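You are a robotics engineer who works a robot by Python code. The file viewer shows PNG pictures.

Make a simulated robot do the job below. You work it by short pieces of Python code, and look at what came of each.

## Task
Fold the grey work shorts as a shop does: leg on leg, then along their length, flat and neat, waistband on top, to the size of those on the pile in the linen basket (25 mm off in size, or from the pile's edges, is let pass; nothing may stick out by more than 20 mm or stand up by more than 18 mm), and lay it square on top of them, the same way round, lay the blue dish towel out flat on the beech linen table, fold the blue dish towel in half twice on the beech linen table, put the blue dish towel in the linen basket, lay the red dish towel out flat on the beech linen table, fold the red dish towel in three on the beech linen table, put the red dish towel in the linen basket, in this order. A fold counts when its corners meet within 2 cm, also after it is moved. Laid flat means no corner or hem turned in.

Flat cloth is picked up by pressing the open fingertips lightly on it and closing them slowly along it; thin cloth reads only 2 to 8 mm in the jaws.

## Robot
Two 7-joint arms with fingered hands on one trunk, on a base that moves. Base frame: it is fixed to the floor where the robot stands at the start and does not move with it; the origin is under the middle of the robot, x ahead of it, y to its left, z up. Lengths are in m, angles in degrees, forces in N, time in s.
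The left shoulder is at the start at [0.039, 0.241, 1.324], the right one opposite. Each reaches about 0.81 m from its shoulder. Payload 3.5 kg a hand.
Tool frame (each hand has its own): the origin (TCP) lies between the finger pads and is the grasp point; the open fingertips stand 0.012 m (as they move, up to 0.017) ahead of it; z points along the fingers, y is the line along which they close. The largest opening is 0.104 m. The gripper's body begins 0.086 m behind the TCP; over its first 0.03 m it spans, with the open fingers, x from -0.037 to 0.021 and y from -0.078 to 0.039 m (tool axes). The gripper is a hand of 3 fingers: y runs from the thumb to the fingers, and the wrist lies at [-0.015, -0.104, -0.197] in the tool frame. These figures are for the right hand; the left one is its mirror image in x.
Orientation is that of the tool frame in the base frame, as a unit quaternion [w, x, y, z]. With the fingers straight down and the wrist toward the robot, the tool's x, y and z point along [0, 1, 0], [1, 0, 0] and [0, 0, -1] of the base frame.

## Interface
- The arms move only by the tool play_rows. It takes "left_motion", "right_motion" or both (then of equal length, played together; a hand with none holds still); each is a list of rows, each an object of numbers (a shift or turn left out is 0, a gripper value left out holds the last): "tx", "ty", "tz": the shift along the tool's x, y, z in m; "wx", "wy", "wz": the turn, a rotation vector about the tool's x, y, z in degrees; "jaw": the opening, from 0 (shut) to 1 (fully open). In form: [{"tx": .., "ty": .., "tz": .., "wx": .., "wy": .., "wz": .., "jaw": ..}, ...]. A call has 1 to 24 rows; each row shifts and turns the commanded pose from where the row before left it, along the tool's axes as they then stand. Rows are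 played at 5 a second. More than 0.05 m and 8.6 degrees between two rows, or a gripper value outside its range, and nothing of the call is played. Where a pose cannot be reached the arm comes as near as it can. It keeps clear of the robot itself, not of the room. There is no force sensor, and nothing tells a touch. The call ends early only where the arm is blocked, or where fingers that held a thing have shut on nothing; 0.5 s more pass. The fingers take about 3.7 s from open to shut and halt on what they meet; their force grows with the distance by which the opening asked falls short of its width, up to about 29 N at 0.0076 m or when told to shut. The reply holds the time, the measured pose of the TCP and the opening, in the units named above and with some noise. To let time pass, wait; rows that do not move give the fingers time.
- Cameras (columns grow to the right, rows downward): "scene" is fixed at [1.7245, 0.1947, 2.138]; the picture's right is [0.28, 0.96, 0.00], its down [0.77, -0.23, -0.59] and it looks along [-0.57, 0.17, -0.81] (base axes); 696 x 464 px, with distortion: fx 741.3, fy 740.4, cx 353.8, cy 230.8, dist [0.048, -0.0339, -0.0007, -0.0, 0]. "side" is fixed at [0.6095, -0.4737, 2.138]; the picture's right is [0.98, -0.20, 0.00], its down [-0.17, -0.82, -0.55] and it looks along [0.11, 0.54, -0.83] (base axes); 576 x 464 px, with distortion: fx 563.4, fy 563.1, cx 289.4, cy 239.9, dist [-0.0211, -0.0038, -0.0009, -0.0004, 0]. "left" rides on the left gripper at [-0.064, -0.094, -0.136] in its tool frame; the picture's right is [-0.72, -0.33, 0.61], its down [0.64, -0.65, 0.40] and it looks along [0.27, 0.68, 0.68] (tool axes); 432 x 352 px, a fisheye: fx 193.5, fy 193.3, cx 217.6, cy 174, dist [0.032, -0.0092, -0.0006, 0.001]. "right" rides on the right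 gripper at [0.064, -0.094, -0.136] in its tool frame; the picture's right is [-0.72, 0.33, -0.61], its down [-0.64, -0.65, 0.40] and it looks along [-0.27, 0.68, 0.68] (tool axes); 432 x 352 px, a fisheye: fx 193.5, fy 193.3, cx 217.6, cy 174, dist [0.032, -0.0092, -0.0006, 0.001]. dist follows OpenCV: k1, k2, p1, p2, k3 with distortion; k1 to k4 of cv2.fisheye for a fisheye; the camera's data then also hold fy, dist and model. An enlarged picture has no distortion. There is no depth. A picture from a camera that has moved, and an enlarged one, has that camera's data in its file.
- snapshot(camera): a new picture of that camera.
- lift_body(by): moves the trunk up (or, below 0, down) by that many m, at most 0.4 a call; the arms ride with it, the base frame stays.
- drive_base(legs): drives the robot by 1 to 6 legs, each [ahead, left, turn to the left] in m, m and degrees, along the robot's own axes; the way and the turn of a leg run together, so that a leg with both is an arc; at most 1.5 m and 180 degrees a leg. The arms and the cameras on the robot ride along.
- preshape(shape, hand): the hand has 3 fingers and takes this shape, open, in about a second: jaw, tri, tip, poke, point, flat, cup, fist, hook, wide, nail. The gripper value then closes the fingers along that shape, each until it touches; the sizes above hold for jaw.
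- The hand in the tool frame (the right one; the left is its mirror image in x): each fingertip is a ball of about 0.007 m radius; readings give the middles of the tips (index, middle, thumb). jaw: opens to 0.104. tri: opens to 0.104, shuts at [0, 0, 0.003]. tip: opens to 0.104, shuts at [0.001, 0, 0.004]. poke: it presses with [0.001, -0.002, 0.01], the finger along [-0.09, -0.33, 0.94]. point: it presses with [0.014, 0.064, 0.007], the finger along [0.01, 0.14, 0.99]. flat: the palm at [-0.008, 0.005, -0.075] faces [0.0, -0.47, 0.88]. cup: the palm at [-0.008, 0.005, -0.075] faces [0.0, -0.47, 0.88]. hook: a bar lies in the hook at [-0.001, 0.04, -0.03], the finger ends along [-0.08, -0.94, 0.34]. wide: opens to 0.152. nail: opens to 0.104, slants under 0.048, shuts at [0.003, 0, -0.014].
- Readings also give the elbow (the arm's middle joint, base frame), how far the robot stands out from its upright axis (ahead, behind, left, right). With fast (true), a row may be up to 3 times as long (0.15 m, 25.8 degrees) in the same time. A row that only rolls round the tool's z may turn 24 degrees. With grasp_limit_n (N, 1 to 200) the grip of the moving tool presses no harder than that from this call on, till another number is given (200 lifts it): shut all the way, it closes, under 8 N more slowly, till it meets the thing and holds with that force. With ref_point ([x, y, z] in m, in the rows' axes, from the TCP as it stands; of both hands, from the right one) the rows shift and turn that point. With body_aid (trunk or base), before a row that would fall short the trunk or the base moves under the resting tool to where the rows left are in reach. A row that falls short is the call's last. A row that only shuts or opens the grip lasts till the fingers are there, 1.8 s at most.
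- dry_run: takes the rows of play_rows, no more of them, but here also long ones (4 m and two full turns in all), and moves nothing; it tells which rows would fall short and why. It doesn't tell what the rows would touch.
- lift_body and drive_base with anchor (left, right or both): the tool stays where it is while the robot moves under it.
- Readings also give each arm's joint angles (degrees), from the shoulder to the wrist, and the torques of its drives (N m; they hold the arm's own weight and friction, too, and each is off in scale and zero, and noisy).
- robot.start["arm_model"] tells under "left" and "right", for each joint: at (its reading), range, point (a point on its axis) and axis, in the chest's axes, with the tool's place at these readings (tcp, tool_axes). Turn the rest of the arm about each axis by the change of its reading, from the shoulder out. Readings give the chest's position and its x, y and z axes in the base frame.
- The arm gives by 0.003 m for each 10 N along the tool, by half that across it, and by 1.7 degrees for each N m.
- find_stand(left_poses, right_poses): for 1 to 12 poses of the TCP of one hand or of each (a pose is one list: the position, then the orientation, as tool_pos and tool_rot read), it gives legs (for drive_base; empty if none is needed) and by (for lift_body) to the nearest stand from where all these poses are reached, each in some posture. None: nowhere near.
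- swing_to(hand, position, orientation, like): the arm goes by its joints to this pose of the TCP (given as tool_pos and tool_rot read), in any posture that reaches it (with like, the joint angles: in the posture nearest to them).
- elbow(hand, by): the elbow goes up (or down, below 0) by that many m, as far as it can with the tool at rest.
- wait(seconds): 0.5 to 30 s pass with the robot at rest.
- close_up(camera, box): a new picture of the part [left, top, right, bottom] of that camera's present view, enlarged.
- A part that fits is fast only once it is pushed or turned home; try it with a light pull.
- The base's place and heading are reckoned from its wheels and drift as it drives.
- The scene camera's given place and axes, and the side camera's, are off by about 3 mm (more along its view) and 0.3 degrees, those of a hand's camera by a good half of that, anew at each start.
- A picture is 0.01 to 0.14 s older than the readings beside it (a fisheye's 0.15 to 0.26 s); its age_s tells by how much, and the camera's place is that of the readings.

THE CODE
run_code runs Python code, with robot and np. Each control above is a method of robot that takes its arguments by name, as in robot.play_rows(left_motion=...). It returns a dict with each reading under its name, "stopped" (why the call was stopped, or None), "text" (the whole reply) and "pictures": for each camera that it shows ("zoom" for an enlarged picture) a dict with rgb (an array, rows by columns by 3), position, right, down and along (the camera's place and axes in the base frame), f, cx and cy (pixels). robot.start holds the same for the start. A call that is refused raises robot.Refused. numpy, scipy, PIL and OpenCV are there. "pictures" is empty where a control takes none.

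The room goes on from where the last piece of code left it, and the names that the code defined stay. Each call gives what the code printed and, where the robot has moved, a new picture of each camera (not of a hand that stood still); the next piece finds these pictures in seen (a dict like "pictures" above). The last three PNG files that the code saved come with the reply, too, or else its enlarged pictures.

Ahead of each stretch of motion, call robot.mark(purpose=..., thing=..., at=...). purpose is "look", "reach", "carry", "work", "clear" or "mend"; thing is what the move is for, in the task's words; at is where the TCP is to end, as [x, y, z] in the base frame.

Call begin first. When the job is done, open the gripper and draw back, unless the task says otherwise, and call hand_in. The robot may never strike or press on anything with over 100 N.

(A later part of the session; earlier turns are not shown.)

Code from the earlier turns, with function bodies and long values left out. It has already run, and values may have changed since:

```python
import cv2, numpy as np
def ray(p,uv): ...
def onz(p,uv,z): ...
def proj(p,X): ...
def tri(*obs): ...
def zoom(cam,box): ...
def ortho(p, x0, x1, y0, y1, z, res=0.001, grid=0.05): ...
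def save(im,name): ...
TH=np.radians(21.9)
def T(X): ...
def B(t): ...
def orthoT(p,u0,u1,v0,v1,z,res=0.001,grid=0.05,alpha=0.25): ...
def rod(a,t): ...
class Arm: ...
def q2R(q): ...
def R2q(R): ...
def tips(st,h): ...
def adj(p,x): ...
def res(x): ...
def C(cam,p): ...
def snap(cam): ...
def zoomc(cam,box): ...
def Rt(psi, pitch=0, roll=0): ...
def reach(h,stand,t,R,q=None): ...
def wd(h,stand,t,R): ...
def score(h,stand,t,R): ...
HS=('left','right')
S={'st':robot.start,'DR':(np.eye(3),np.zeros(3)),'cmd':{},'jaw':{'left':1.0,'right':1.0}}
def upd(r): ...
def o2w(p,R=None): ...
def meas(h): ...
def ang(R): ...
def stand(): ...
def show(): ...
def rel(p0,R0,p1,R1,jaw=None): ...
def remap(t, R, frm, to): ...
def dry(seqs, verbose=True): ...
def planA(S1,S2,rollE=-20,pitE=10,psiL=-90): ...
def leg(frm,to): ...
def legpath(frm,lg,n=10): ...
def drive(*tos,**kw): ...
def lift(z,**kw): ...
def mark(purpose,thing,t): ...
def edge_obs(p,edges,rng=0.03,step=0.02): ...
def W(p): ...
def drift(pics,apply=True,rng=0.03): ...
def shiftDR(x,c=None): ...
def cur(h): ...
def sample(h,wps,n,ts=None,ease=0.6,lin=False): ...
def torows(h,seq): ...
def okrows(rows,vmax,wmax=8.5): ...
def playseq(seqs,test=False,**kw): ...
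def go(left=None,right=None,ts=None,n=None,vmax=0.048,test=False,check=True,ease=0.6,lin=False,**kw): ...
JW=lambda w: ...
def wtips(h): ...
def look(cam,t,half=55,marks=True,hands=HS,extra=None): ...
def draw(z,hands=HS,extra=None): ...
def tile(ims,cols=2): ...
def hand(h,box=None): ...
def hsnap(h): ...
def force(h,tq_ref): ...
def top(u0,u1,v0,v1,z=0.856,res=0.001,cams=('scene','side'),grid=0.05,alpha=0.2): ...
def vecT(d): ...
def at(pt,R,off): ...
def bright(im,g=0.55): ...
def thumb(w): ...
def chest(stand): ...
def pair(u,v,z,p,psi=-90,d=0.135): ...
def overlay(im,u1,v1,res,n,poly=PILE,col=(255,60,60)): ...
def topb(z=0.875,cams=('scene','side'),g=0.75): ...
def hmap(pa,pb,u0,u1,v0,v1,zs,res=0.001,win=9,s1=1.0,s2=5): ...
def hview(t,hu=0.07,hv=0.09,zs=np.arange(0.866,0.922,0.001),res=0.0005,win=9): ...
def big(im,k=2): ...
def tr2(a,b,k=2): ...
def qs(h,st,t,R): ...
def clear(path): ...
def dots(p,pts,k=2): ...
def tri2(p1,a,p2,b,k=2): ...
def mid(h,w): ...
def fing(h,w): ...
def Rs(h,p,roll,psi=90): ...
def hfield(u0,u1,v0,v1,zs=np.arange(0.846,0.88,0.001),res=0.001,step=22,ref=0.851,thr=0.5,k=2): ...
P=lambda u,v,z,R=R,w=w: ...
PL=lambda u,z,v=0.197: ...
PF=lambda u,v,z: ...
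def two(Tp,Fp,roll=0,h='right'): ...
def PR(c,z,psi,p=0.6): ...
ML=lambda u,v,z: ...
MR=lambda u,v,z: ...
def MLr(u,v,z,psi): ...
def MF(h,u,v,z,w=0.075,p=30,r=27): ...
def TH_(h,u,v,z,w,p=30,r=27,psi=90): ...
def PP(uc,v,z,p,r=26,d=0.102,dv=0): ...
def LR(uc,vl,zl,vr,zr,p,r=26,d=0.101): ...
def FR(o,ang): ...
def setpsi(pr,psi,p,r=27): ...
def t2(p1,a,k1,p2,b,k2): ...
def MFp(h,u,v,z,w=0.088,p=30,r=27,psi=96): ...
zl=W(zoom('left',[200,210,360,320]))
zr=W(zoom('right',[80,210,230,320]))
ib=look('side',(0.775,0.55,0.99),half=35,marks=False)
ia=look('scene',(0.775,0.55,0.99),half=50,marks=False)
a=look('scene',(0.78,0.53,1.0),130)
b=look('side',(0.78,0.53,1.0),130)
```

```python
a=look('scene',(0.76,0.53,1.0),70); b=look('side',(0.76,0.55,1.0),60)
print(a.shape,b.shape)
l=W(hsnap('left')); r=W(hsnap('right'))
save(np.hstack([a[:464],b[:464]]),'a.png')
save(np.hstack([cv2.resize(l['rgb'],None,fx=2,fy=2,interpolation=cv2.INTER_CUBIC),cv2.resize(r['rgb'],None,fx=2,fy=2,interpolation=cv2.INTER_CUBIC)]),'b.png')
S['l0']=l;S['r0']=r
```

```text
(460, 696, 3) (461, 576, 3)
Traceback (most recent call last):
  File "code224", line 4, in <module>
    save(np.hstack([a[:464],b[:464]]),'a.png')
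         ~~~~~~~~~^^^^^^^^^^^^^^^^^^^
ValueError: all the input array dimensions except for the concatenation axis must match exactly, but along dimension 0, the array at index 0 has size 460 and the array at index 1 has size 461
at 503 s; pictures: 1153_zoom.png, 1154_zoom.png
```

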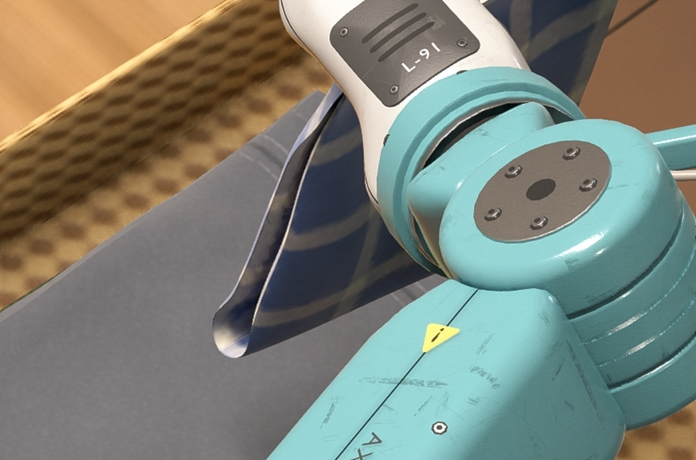

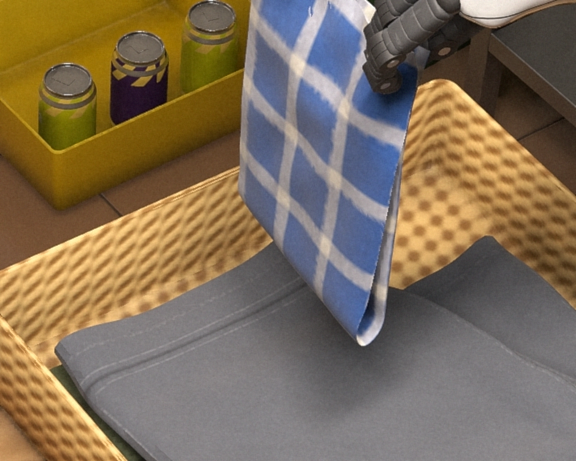

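```python
p,e=t2(S['zscene'],(233,357),1,S['zside'],(368,346),1); print(p,e)
print(T(onz(S['zside'],(245,205),p[2])), T(onz(S['zside'],(245,205),p[2]+0.008)))
save(np.hstack([cv2.resize(l['rgb'],None,fx=2,fy=2,interpolation=cv2.INTER_CUBIC),cv2.resize(r['rgb'],None,fx=2,fy=2,interpolation=cv2.INTER_CUBIC)]),'b.png')
```

```text
[0.7625 0.4699 0.9728] [0.0014, 0.0014]
[0.7721 0.6085 0.9728] [0.7665 0.6016 0.9808]
at 503 s; pictures: b.png
```

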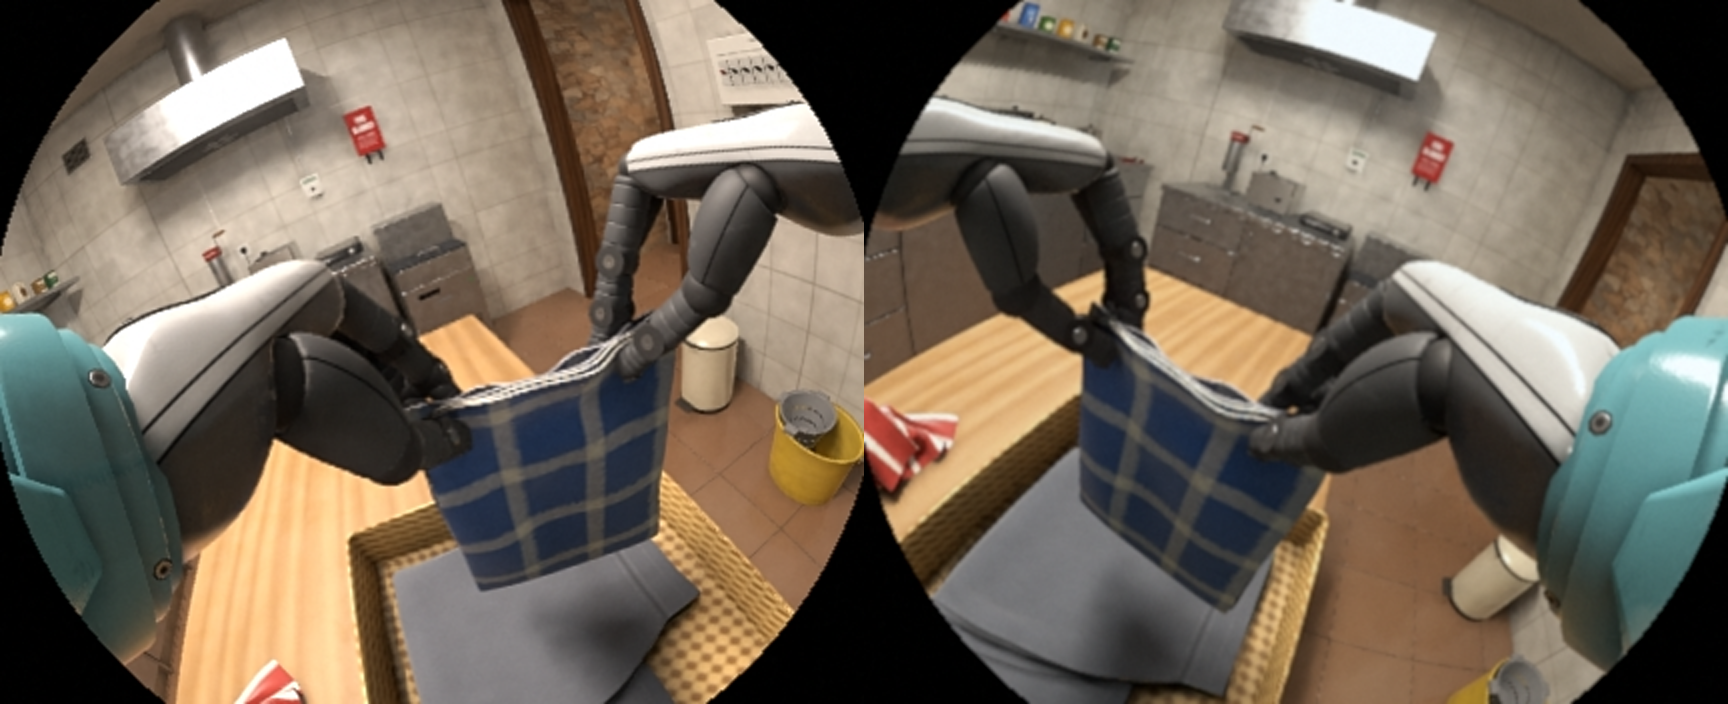

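```python
print(t2(S['zside'],(243,201),1,r,(1228-864,609),2))
print(t2(S['zside'],(243,201),1,l,(657,533),2))
print(t2(S['zside'],(364,345),1,l,(480,590),2))
print(t2(S['zside'],(364,345),1,r,(1082-864,505),2))
print(t2(l,(480,590),2,r,(1082-864,505),2), t2(l,(657,533),2,r,(1228-864,609),2))
```

```text
(array([0.779 , 0.617 , 0.9653]), [0.0015, 0.0015])
(array([0.7813, 0.6208, 0.9612]), [0.0011, 0.0011])
(array([0.7578, 0.4681, 0.9764]), [0.0007, 0.0007])
(array([0.7602, 0.4697, 0.9734]), [0.0, 0.0])
(array([0.7567, 0.4682, 0.971 ]), [0.002, 0.002]) (array([0.7854, 0.6152, 0.9733]), [0.0016, 0.0016])
at 503 s; pictures: none, as the robot has not moved
```

```python
def PB(u,v,z,p,ang,r=26,d=0.098,dz=0.0):
    a=np.radians(ang); e=np.array([np.cos(a),np.sin(a),0]); c=np.array([u,v,z])
    return (c-e*d/2+np.array([0,0,dz/2]),Rs('left',p,r,90+ang),0.0),(c+e*d/2-np.array([0,0,dz/2]),Rs('right',p,r,90+ang),0.0)
wp=[PB(0.690,0.561,1.128,22,96,dz=-0.003),PB(0.655,0.566,1.098,23,99,dz=-0.004),PB(0.660,0.566,1.081,23,99,dz=-0.004),PB(0.700,0.566,1.058,24,96,dz=-0.002),PB(0.748,0.566,1.016,26,93),PB(0.797,0.566,0.958,29,90.5)]
ts=[8,14,17,22,27,33]
print(go(left=[w[0] for w in wp],right=[w[1] for w in wp],ts=ts,n=24,test=True))
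```

```text
dry: 24 rows ok
True
at 503 s; pictures: scene, side
```

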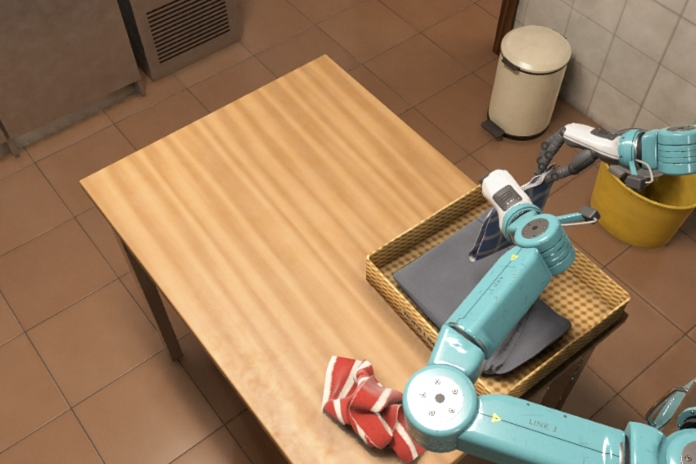

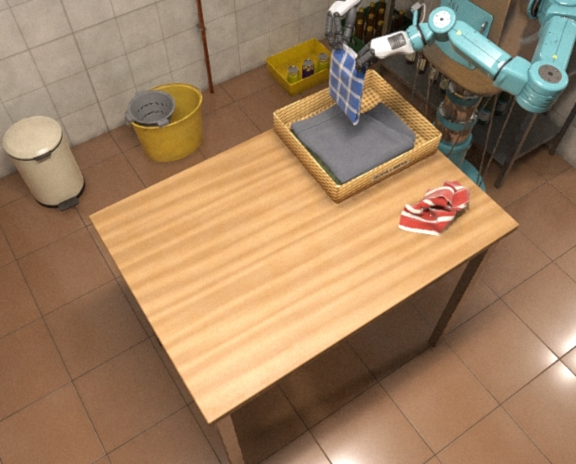

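```python
mark('carry','blue dish towel',(0.821,0.566,0.914))
w3=wp[:2]+[PB(0.658,0.566,1.085,23,99,dz=-0.004)]
go(left=[w[0] for w in w3],right=[w[1] for w in w3],ts=[8,14,16],n=13,ease=1.0)
show()
a=look('scene',(0.68,0.55,0.98),85); b=look('side',(0.68,0.55,0.98),70)
m=min(len(a),len(b)); save(np.hstack([a[:m],b[:m]]),'a.png')
```

```text
dry: 13 rows ok
t 506.4 stand [   1.3149    0.5384 -180.214     1.2663]
  left [0.6662 0.518  1.0824] [-171.3   22.7  -26.1] w 0.0066 elbow [0.9813 0.2011 1.197 ] q [80.4, 24.1, -82.2, 90.6, 19.1, -56.9, 96.0]
  right [0.6501 0.6138 1.0872] [-171.   23.   26.] w 0.0 elbow [1.0047 0.9239 1.208 ] q [81.6, 33.9, -80.8, 82.5, 49.3, -29.6, 59.6]
at 507 s; pictures: scene, right, left, side, a.png
```

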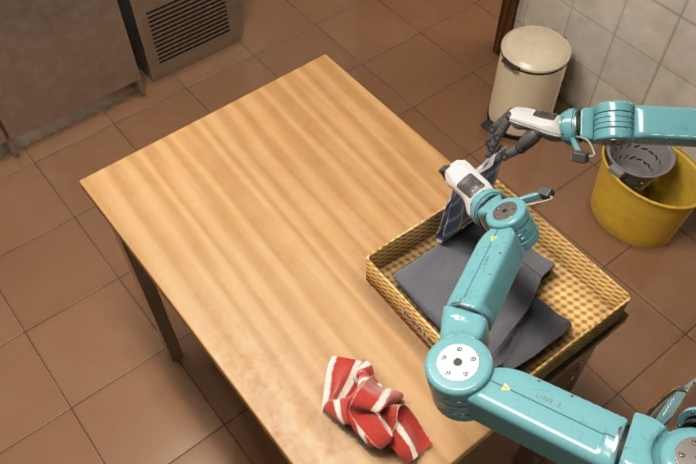

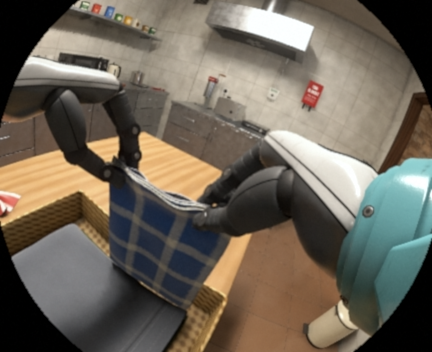

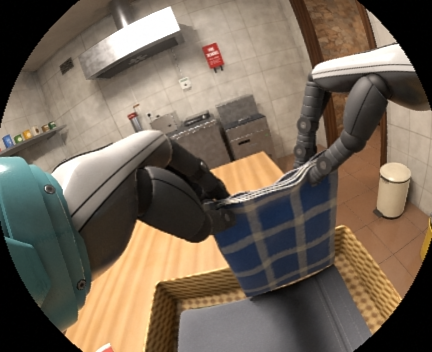

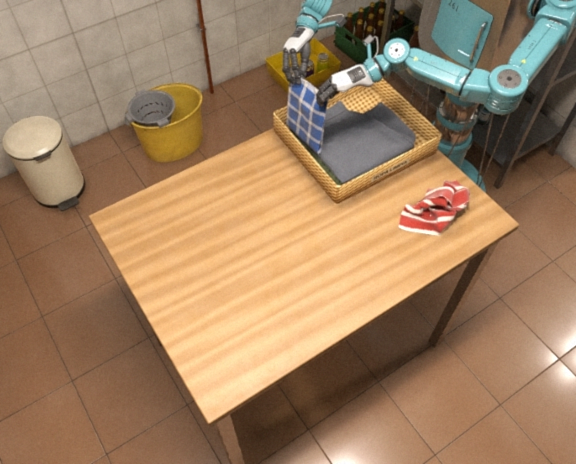

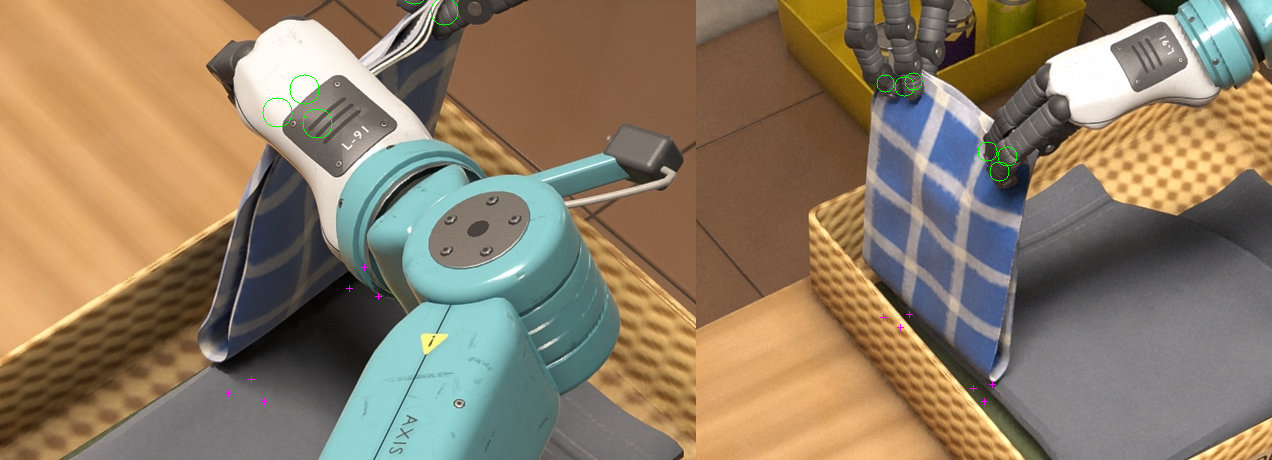

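```python
print(t2(S['zscene'],(216,362),1,S['zside'],(302,381),1))
r=W(hsnap('right')); l=W(hsnap('left'))
print(t2(S['zside'],(170,268),1,r,(186,309),1), t2(S['zside'],(170,268),1,l,(334,265),1))
print(T(onz(S['zside'],(305,392),0.889)))
save(hand('right',[90,200,240,350]),'a.png')
```

```text
(array([0.6564, 0.4947, 0.8935]), [0.0014, 0.0014])
(array([0.6418, 0.6419, 0.889 ]), [0.0014, 0.0014]) (array([0.6443, 0.6463, 0.8836]), [0.0012, 0.0012])
[0.6544 0.4864 0.889 ]
at 507 s; pictures: a.png
```

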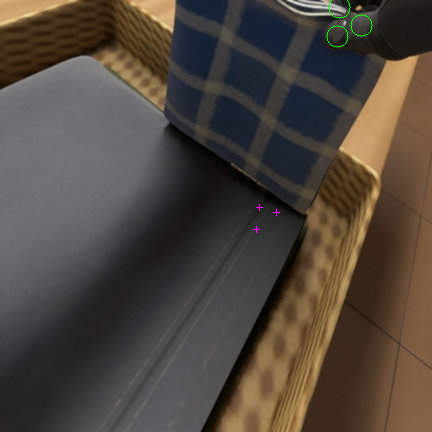

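```python
w3=[PB(0.671,0.561,1.085,23,95,dz=-0.004),PB(0.682,0.560,1.076,23.5,94.5,dz=-0.003),PB(0.708,0.560,1.056,24,94,dz=-0.002),PB(0.755,0.560,1.014,26,92),PB(0.803,0.560,0.958,29,90.5)]
go(left=[w[0] for w in w3],right=[w[1] for w in w3],ts=[2,4,7,12,17],n=16,ease=0.8)
show()
a=look('scene',(0.74,0.55,0.92),85); b=look('side',(0.74,0.55,0.92),70)
m=min(len(a),len(b)); save(np.hstack([a[:m],b[:m]]),'a.png')
```

```text
dry: 16 rows ok
t 511.0 stand [   1.3149    0.5384 -180.214     1.2664]
  left [0.804  0.5112 0.9582] [-179.6   29.   -26.1] w 0.0066 elbow [1.0486 0.1462 1.109 ] q [58.5, 35.5, -90.0, 112.8, -17.1, -57.9, 110.6]
  right [0.8029 0.6089 0.9586] [-179.5   29.1   25.9] w 0.0 elbow [1.1038 0.9588 1.082 ] q [44.2, 41.6, -72.0, 114.9, -14.5, -47.6, 96.8]
at 511 s; pictures: scene, right, left, side, a.png
```

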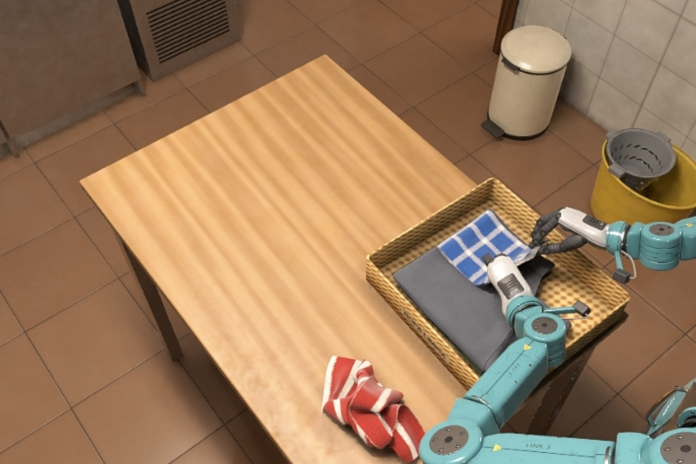

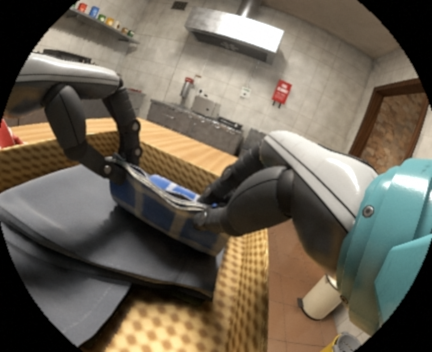

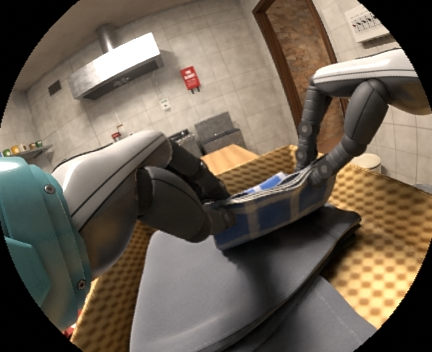

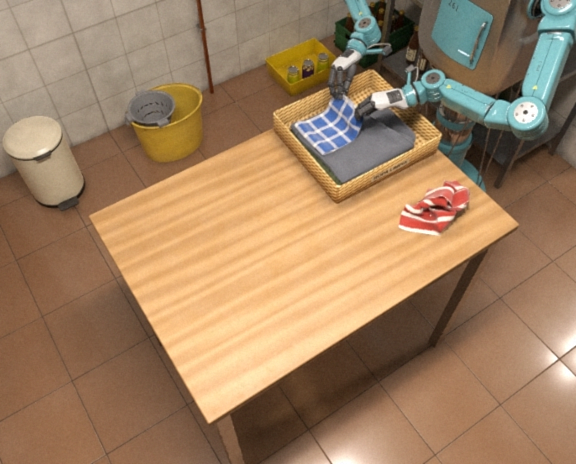

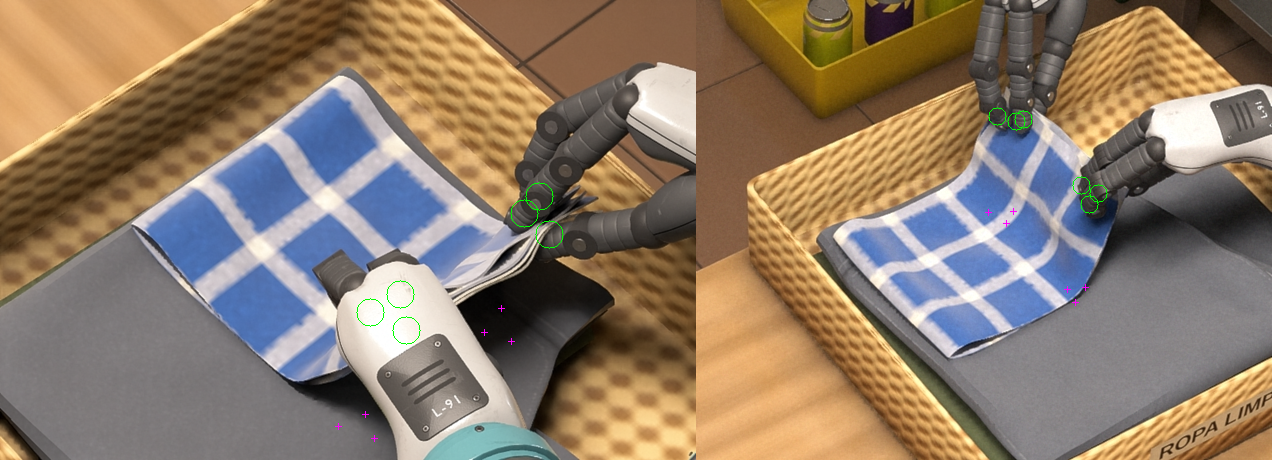

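```python
save(top(0.6,0.92,0.44,0.68,z=0.895,res=0.0005),'a.png')
```

```text
at 511 s; pictures: a.png
```

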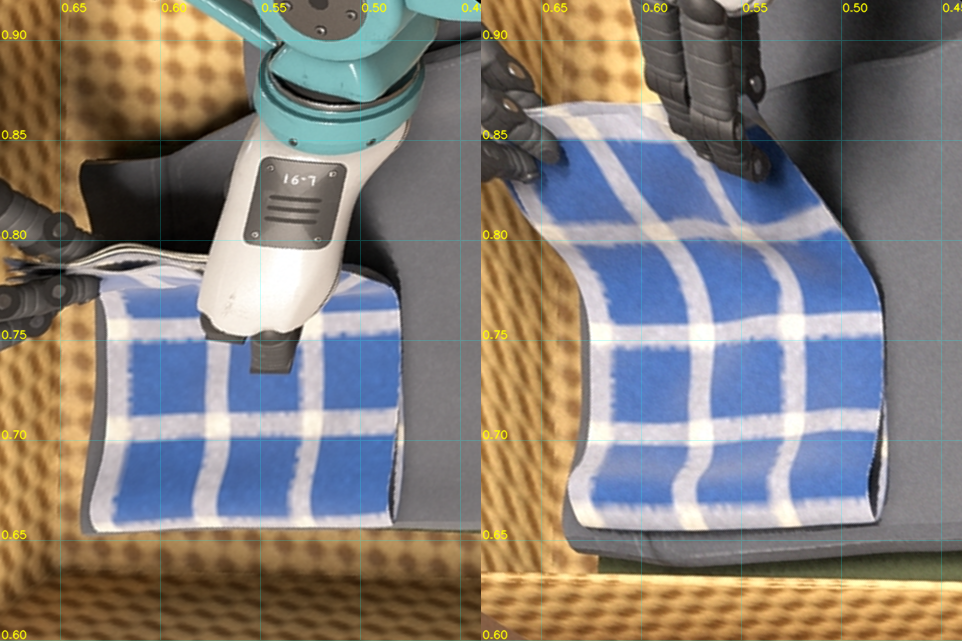

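```python
w3=[PB(0.820,0.559,0.934,31,91.5),PB(0.831,0.559,0.915,33,92)]
go(left=[w[0] for w in w3],right=[w[1] for w in w3],ts=[1,2],n=5,ease=0.8)
show()
a=look('scene',(0.80,0.55,0.90),60); b=look('side',(0.80,0.55,0.90),50)
m=min(len(a),len(b)); save(np.hstack([a[:m],b[:m]]),'a.png')
save(np.hstack([hand('left'),hand('right')]),'b.png')
```

```text
dry: 5 rows ok
t 512.4 stand [   1.3149    0.5384 -180.214     1.2659]
  left [0.833  0.5099 0.9156] [-178.4   32.9  -25.9] w 0.0066 elbow [1.0739 0.152  1.075 ] q [49.5, 34.3, -91.9, 110.7, -33.0, -60.6, 116.1]
  right [0.8301 0.6074 0.9155] [-178.    33.    25.8] w 0.0 elbow [1.136  0.9555 1.055 ] q [34.3, 41.0, -71.5, 112.0, -32.7, -42.8, 104.4]
at 512 s; pictures: scene, right, left, side, a.png, b.png
```

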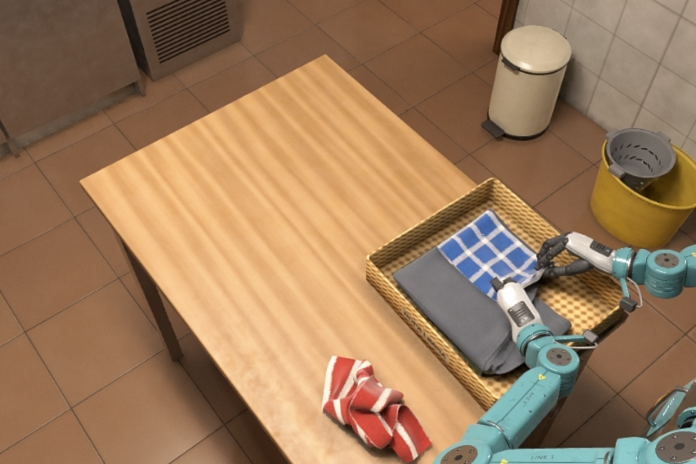

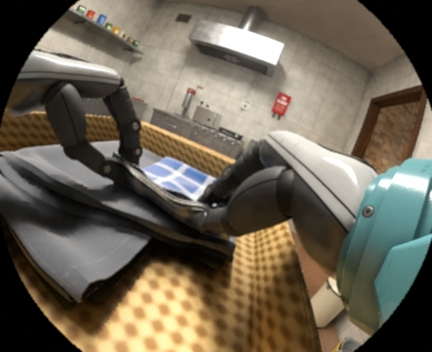

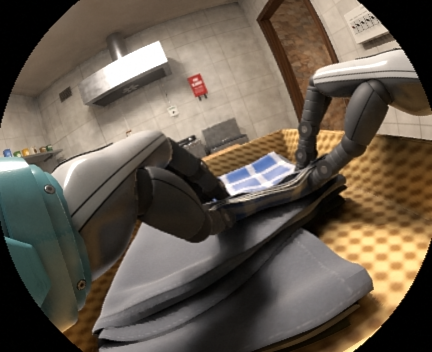

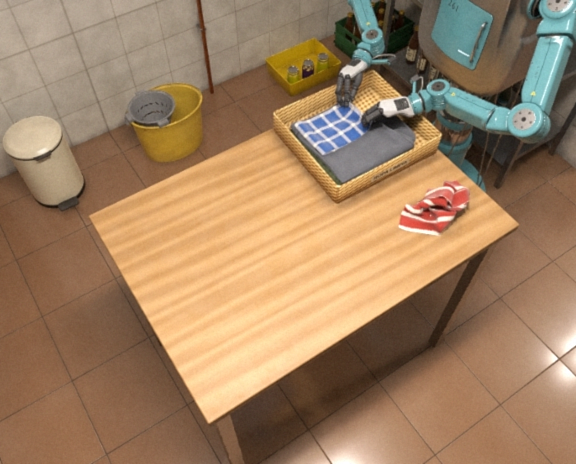

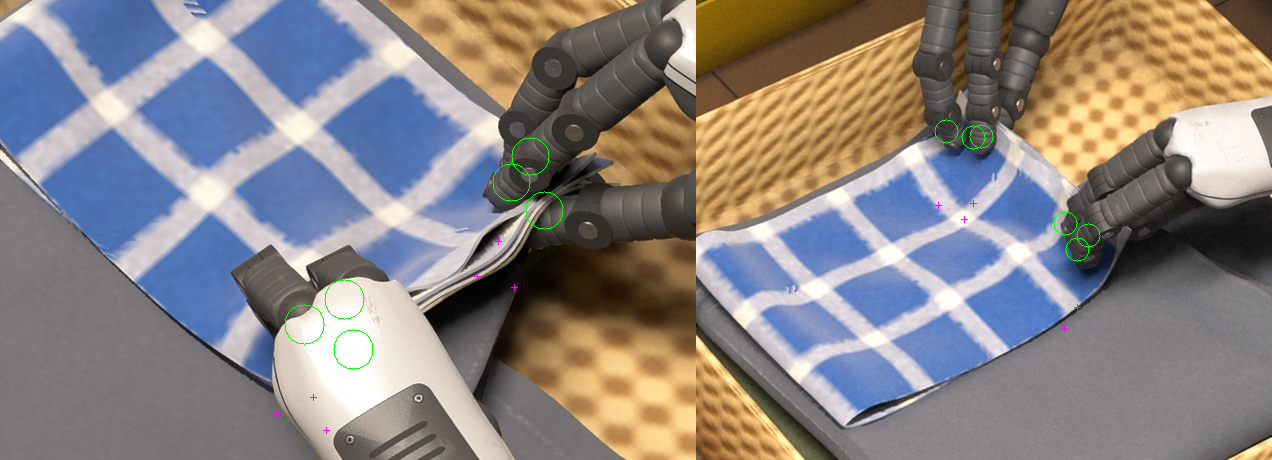

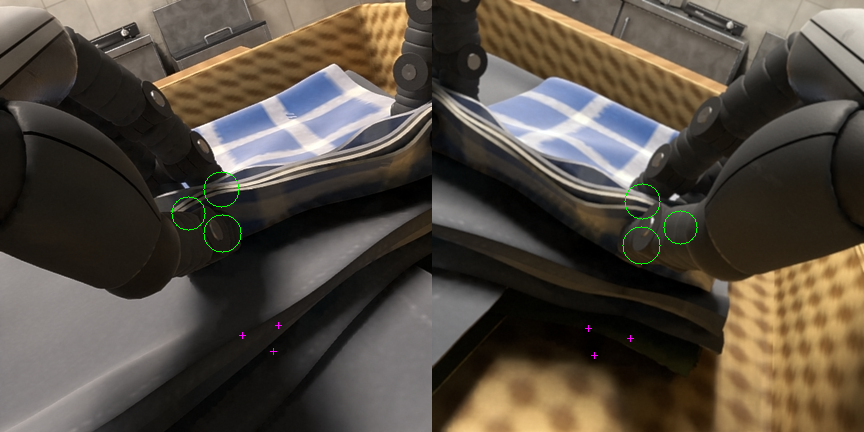

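```python
mark('clear','blue dish towel',(0.87,0.559,0.97))
wps={}
for h in HS:
    t,R=cur(h); th=t+vecT(R@np.array(thumb(0.004)))
    print(h,th)
    L=[]
    for du,dz,w in ((0.002,0,0.014),(0.012,0,0.028),(0.035,0.0,0.048),(0.058,0.002,0.066),(0.072,0.035,0.07)):
        L.append((at(th+np.array([du,0,dz]),R,thumb(w))[0],R,JW(w)))
    wps[h]=L
go(left=wps['left'],right=wps['right'],ts=[3,6,9,12,15],n=15,ease=0,lin=True)
show()
a=look('scene',(0.80,0.55,0.90),60); b=look('side',(0.80,0.55,0.90),50)
m=min(len(a),len(b)); save(np.hstack([a[:m],b[:m]]),'a.png')
save(np.hstack([hand('left',[150,150,330,330]),hand('right',[102,150,282,330])]),'b.png')
```

```text
left [0.8387 0.5116 0.9078]
right [0.8354 0.6069 0.9078]
dry: 15 rows ok
t 515.8 stand [   1.3149    0.5384 -180.214     1.2661]
  left [0.8776 0.5083 0.9676] [-178.3   32.8  -25.9] w 0.0706 elbow [1.079  0.1362 1.083 ] q [50.0, 37.7, -91.5, 126.6, -29.3, -71.0, 108.6]
  right [0.8747 0.6064 0.9683] [-178.    32.9   25.8] w 0.0686 elbow [1.1445 0.9761 1.069 ] q [34.4, 45.9, -72.3, 128.3, -27.4, -53.7, 98.1]
at 516 s; pictures: scene, right, left, side, a.png, b.png
```

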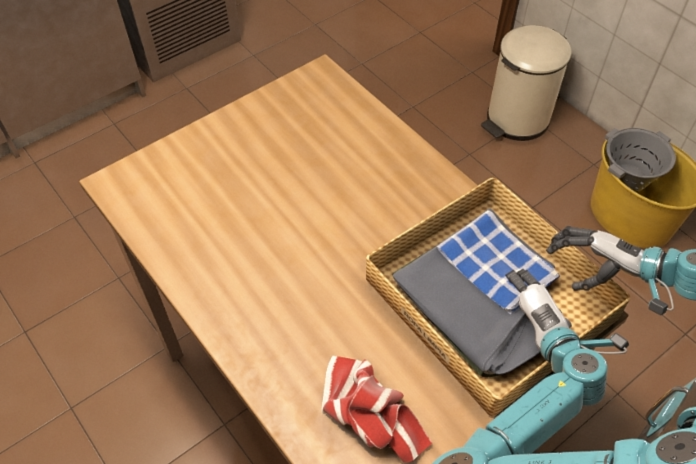

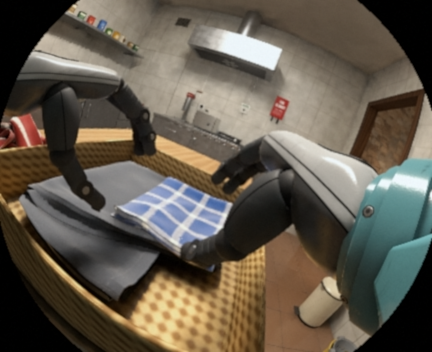

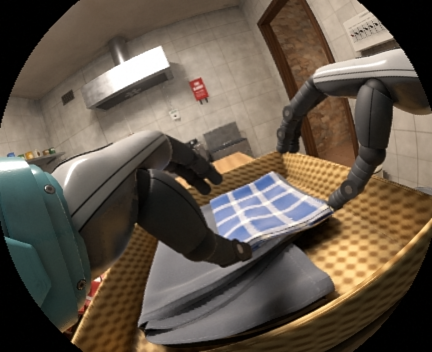

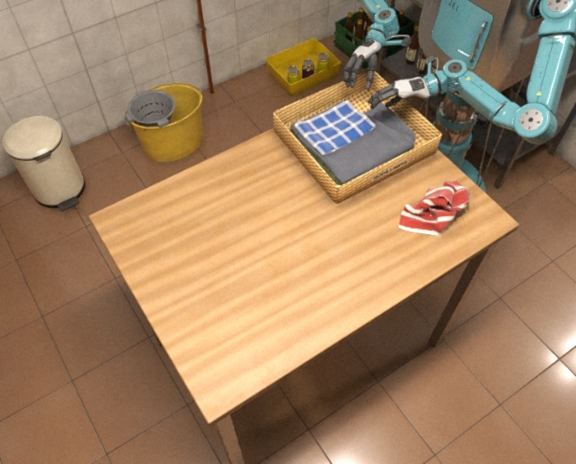

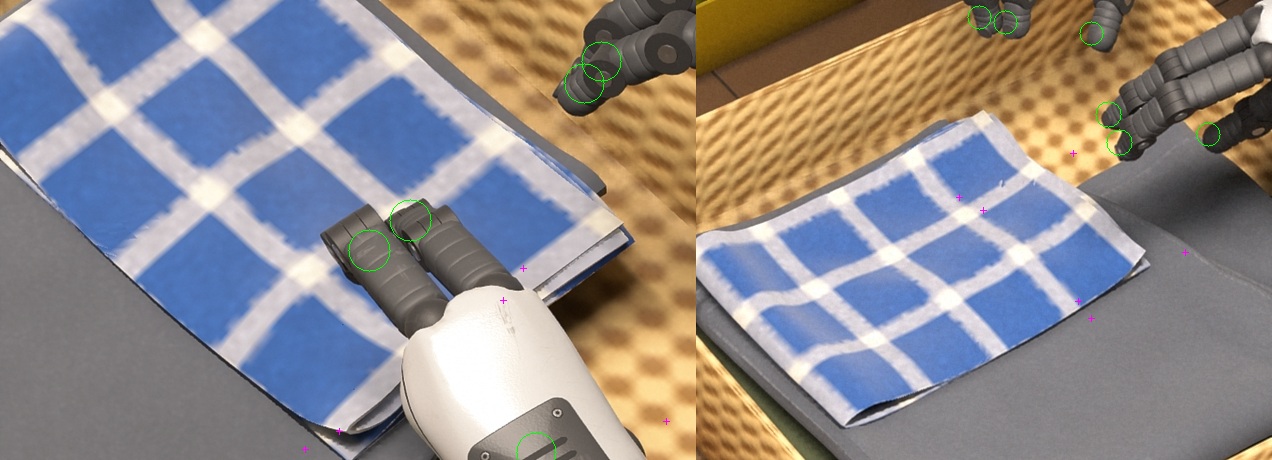

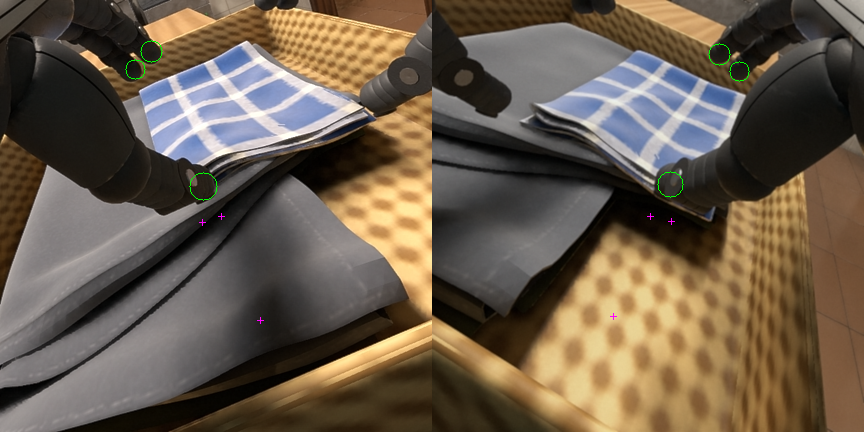

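```python
a=look('scene',(0.855,0.625,0.895),20,marks=False); za=S['zscene']
b=look('side',(0.855,0.485,0.895),16,marks=False); zb=S['zside']
c=look('scene',(0.855,0.485,0.895),20,marks=False); zc=S['zscene']
m=min(len(a),len(b),len(c)); save(np.hstack([a[:m,60:-60],b[:m],c[:m,60:-60]]),'a.png')
pl=W(hsnap('left')); c0=proj(pl,B((0.857,0.625,0.895)))[0]
x=hand('left',[c0[0]-30,c0[1]-30,c0[0]+30,c0[1]+30])
pr=W(hsnap('right')); c0=proj(pr,B((0.86,0.485,0.895)))[0]
y=hand('right',[c0[0]-30,c0[1]-30,c0[0]+30,c0[1]+30])
save(np.hstack([big(x,2) if False else x,y]),'b.png')
save(top(0.62,0.92,0.44,0.68,z=0.895,res=0.0005),'c.png')
```

```text
at 516 s; pictures: a.png, b.png, c.png
```

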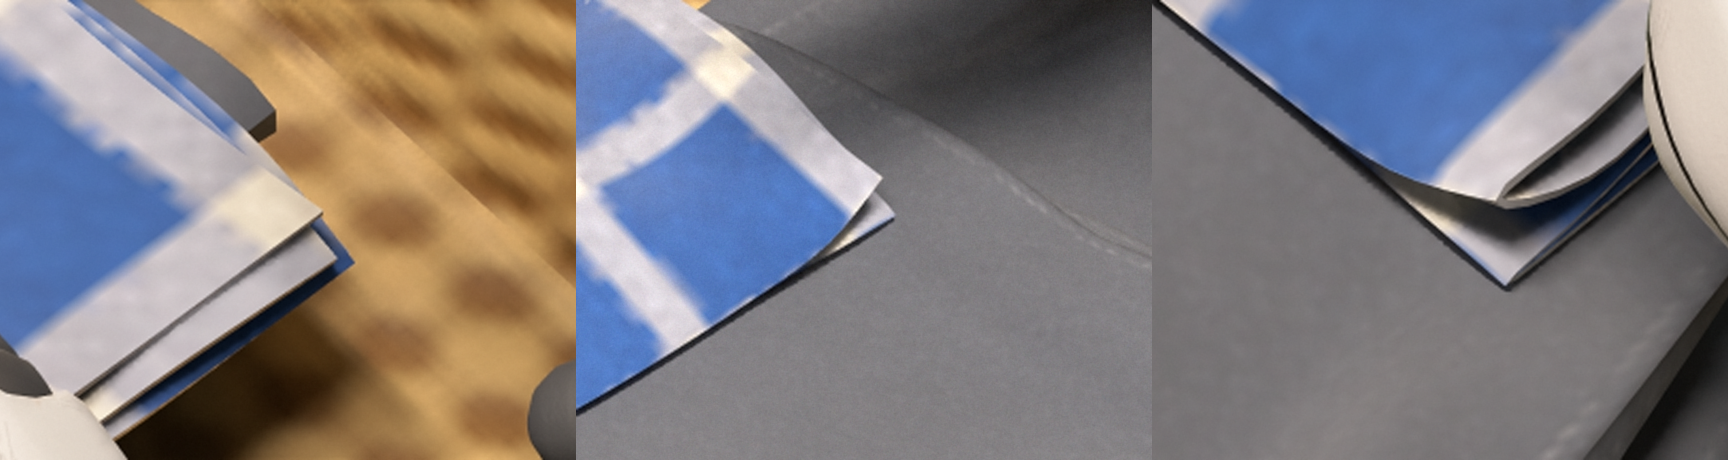

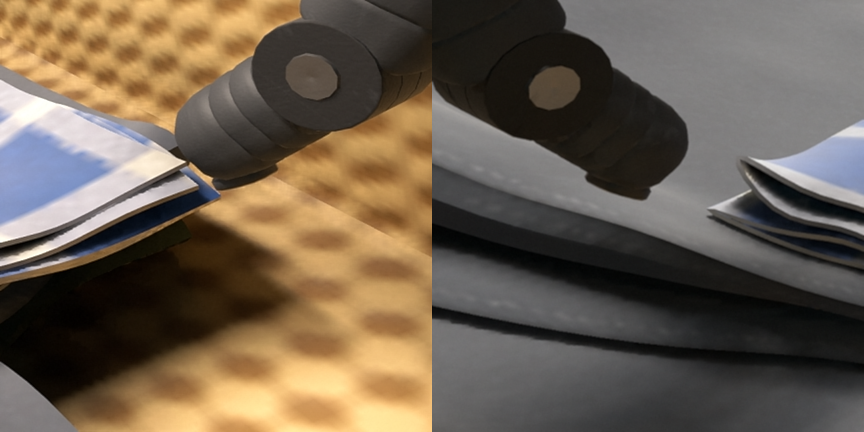

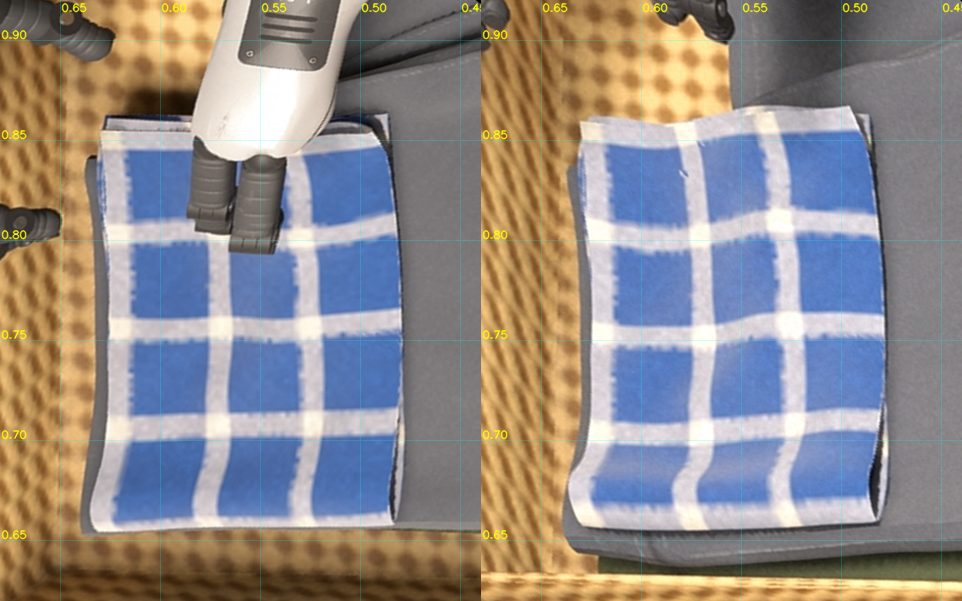

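```python
p1,e1=t2(zc,(411,205),1,zb,(305,178),1); p2,e2=t2(zc,(416,288),1,zb,(318,217),1)
print(p1,e1,p2,e2,np.linalg.norm(p1-p2))
q1,_=t2(za,(381,213),1,S['zleft'],(186,162),1); q2,_=t2(za,(413,263),1,S['zleft'],(220,197),1); print(q1,q2,np.linalg.norm(q1-q2))
a=look('scene',(0.83,0.16,0.87),75,marks=False); b=look('side',(0.83,0.16,0.87),50,marks=False)
m=min(len(a),len(b)); save(np.hstack([a[:m],b[:m]]),'a.png')
save(top(0.64,1.02,0.02,0.32,z=0.856,res=0.0005),'b.png')
```

```text
[0.859  0.4882 0.9059] [0.0004, 0.0004] [0.8637 0.4873 0.8932] [0.0004, 0.0004] 0.013647344959214809
[0.8582 0.625  0.9044] [0.8634 0.6276 0.8964] 0.009952403506246932
at 516 s; pictures: a.png, b.png
```

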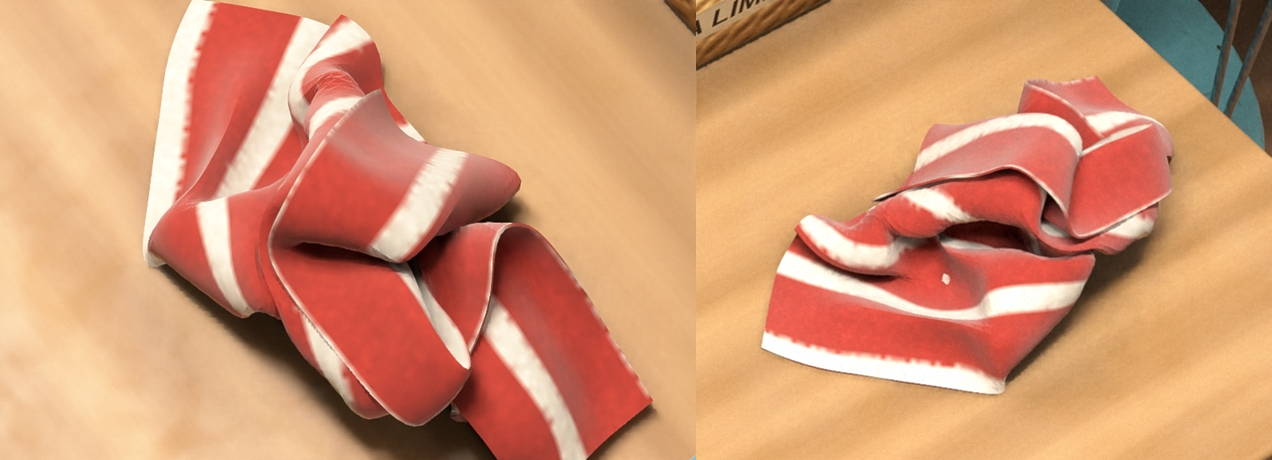

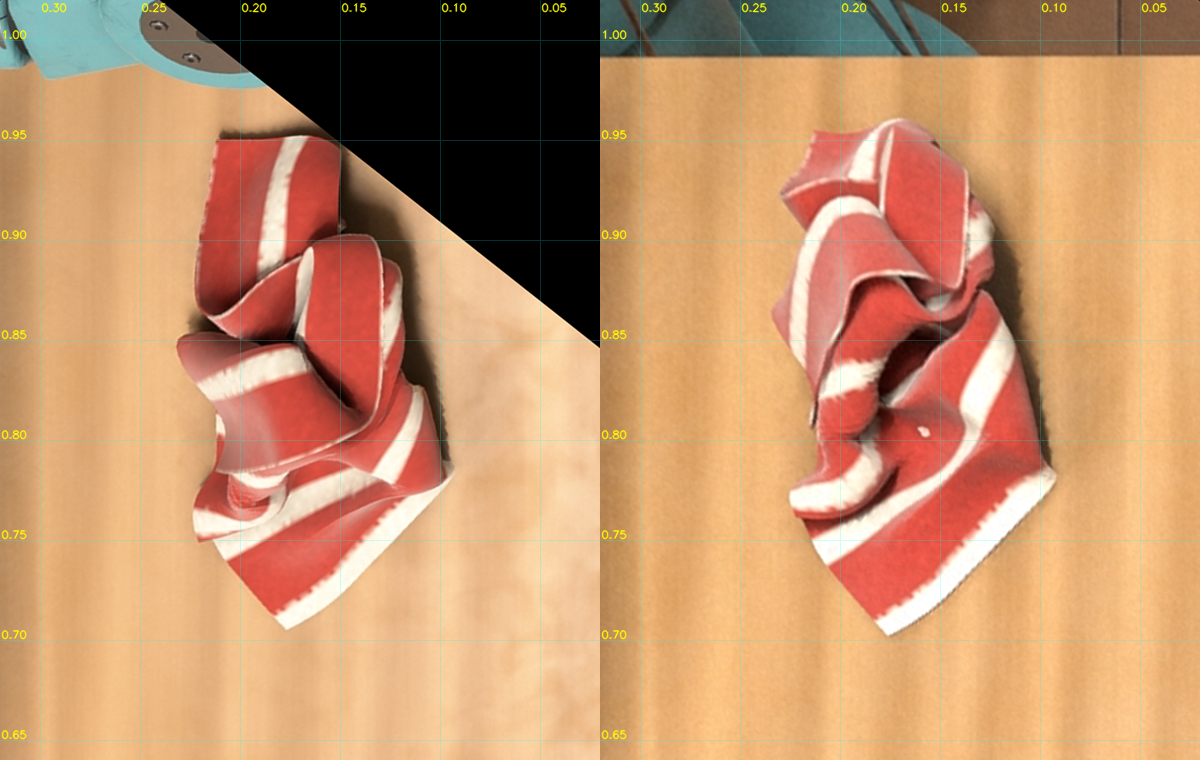

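```python
a=look('scene',(0.81,0.19,0.89),38,marks=False); zCa=S['zscene']
b=look('side',(0.81,0.19,0.89),24,marks=False); zCb=S['zside']
c=look('scene',(0.91,0.19,0.87),38,marks=False); zBa=S['zscene']
d=look('side',(0.91,0.19,0.88),24,marks=False); zBb=S['zside']
m=min(len(a),len(b)); save(np.hstack([a[:m],b[:m]]),'a.png')
m=min(len(c),len(d)); save(np.hstack([c[:m],d[:m]]),'b.png')
out=[]
for h in HS:
    pl=W(hsnap(h)); c0=proj(pl,B((0.86,0.18,0.89)))[0]; print(h,c0,T(pl['position']))
    x0=float(np.clip(c0[0]-45,0,432-90)); y0=float(np.clip(c0[1]-45,0,352-90))
    out.append(hand(h,[x0,y0,x0+90,y0+90]))
save(np.hstack(out),'c.png')
print(T(zCa['position']),T(zCb['position']),T(np.zeros(3)),np.degrees(TH))
```

```text
left [ 58.8303 309.6458] [1.0379 0.5102 1.0425]
right [ 11.9935 139.1112] [1.0356 0.6133 1.0439]
[ 1.2377 -0.194   2.1379] [-0.0456 -0.4006  2.1382] [-0.4343  0.2671  0.    ] 21.9
at 516 s; pictures: a.png, b.png, c.png
```

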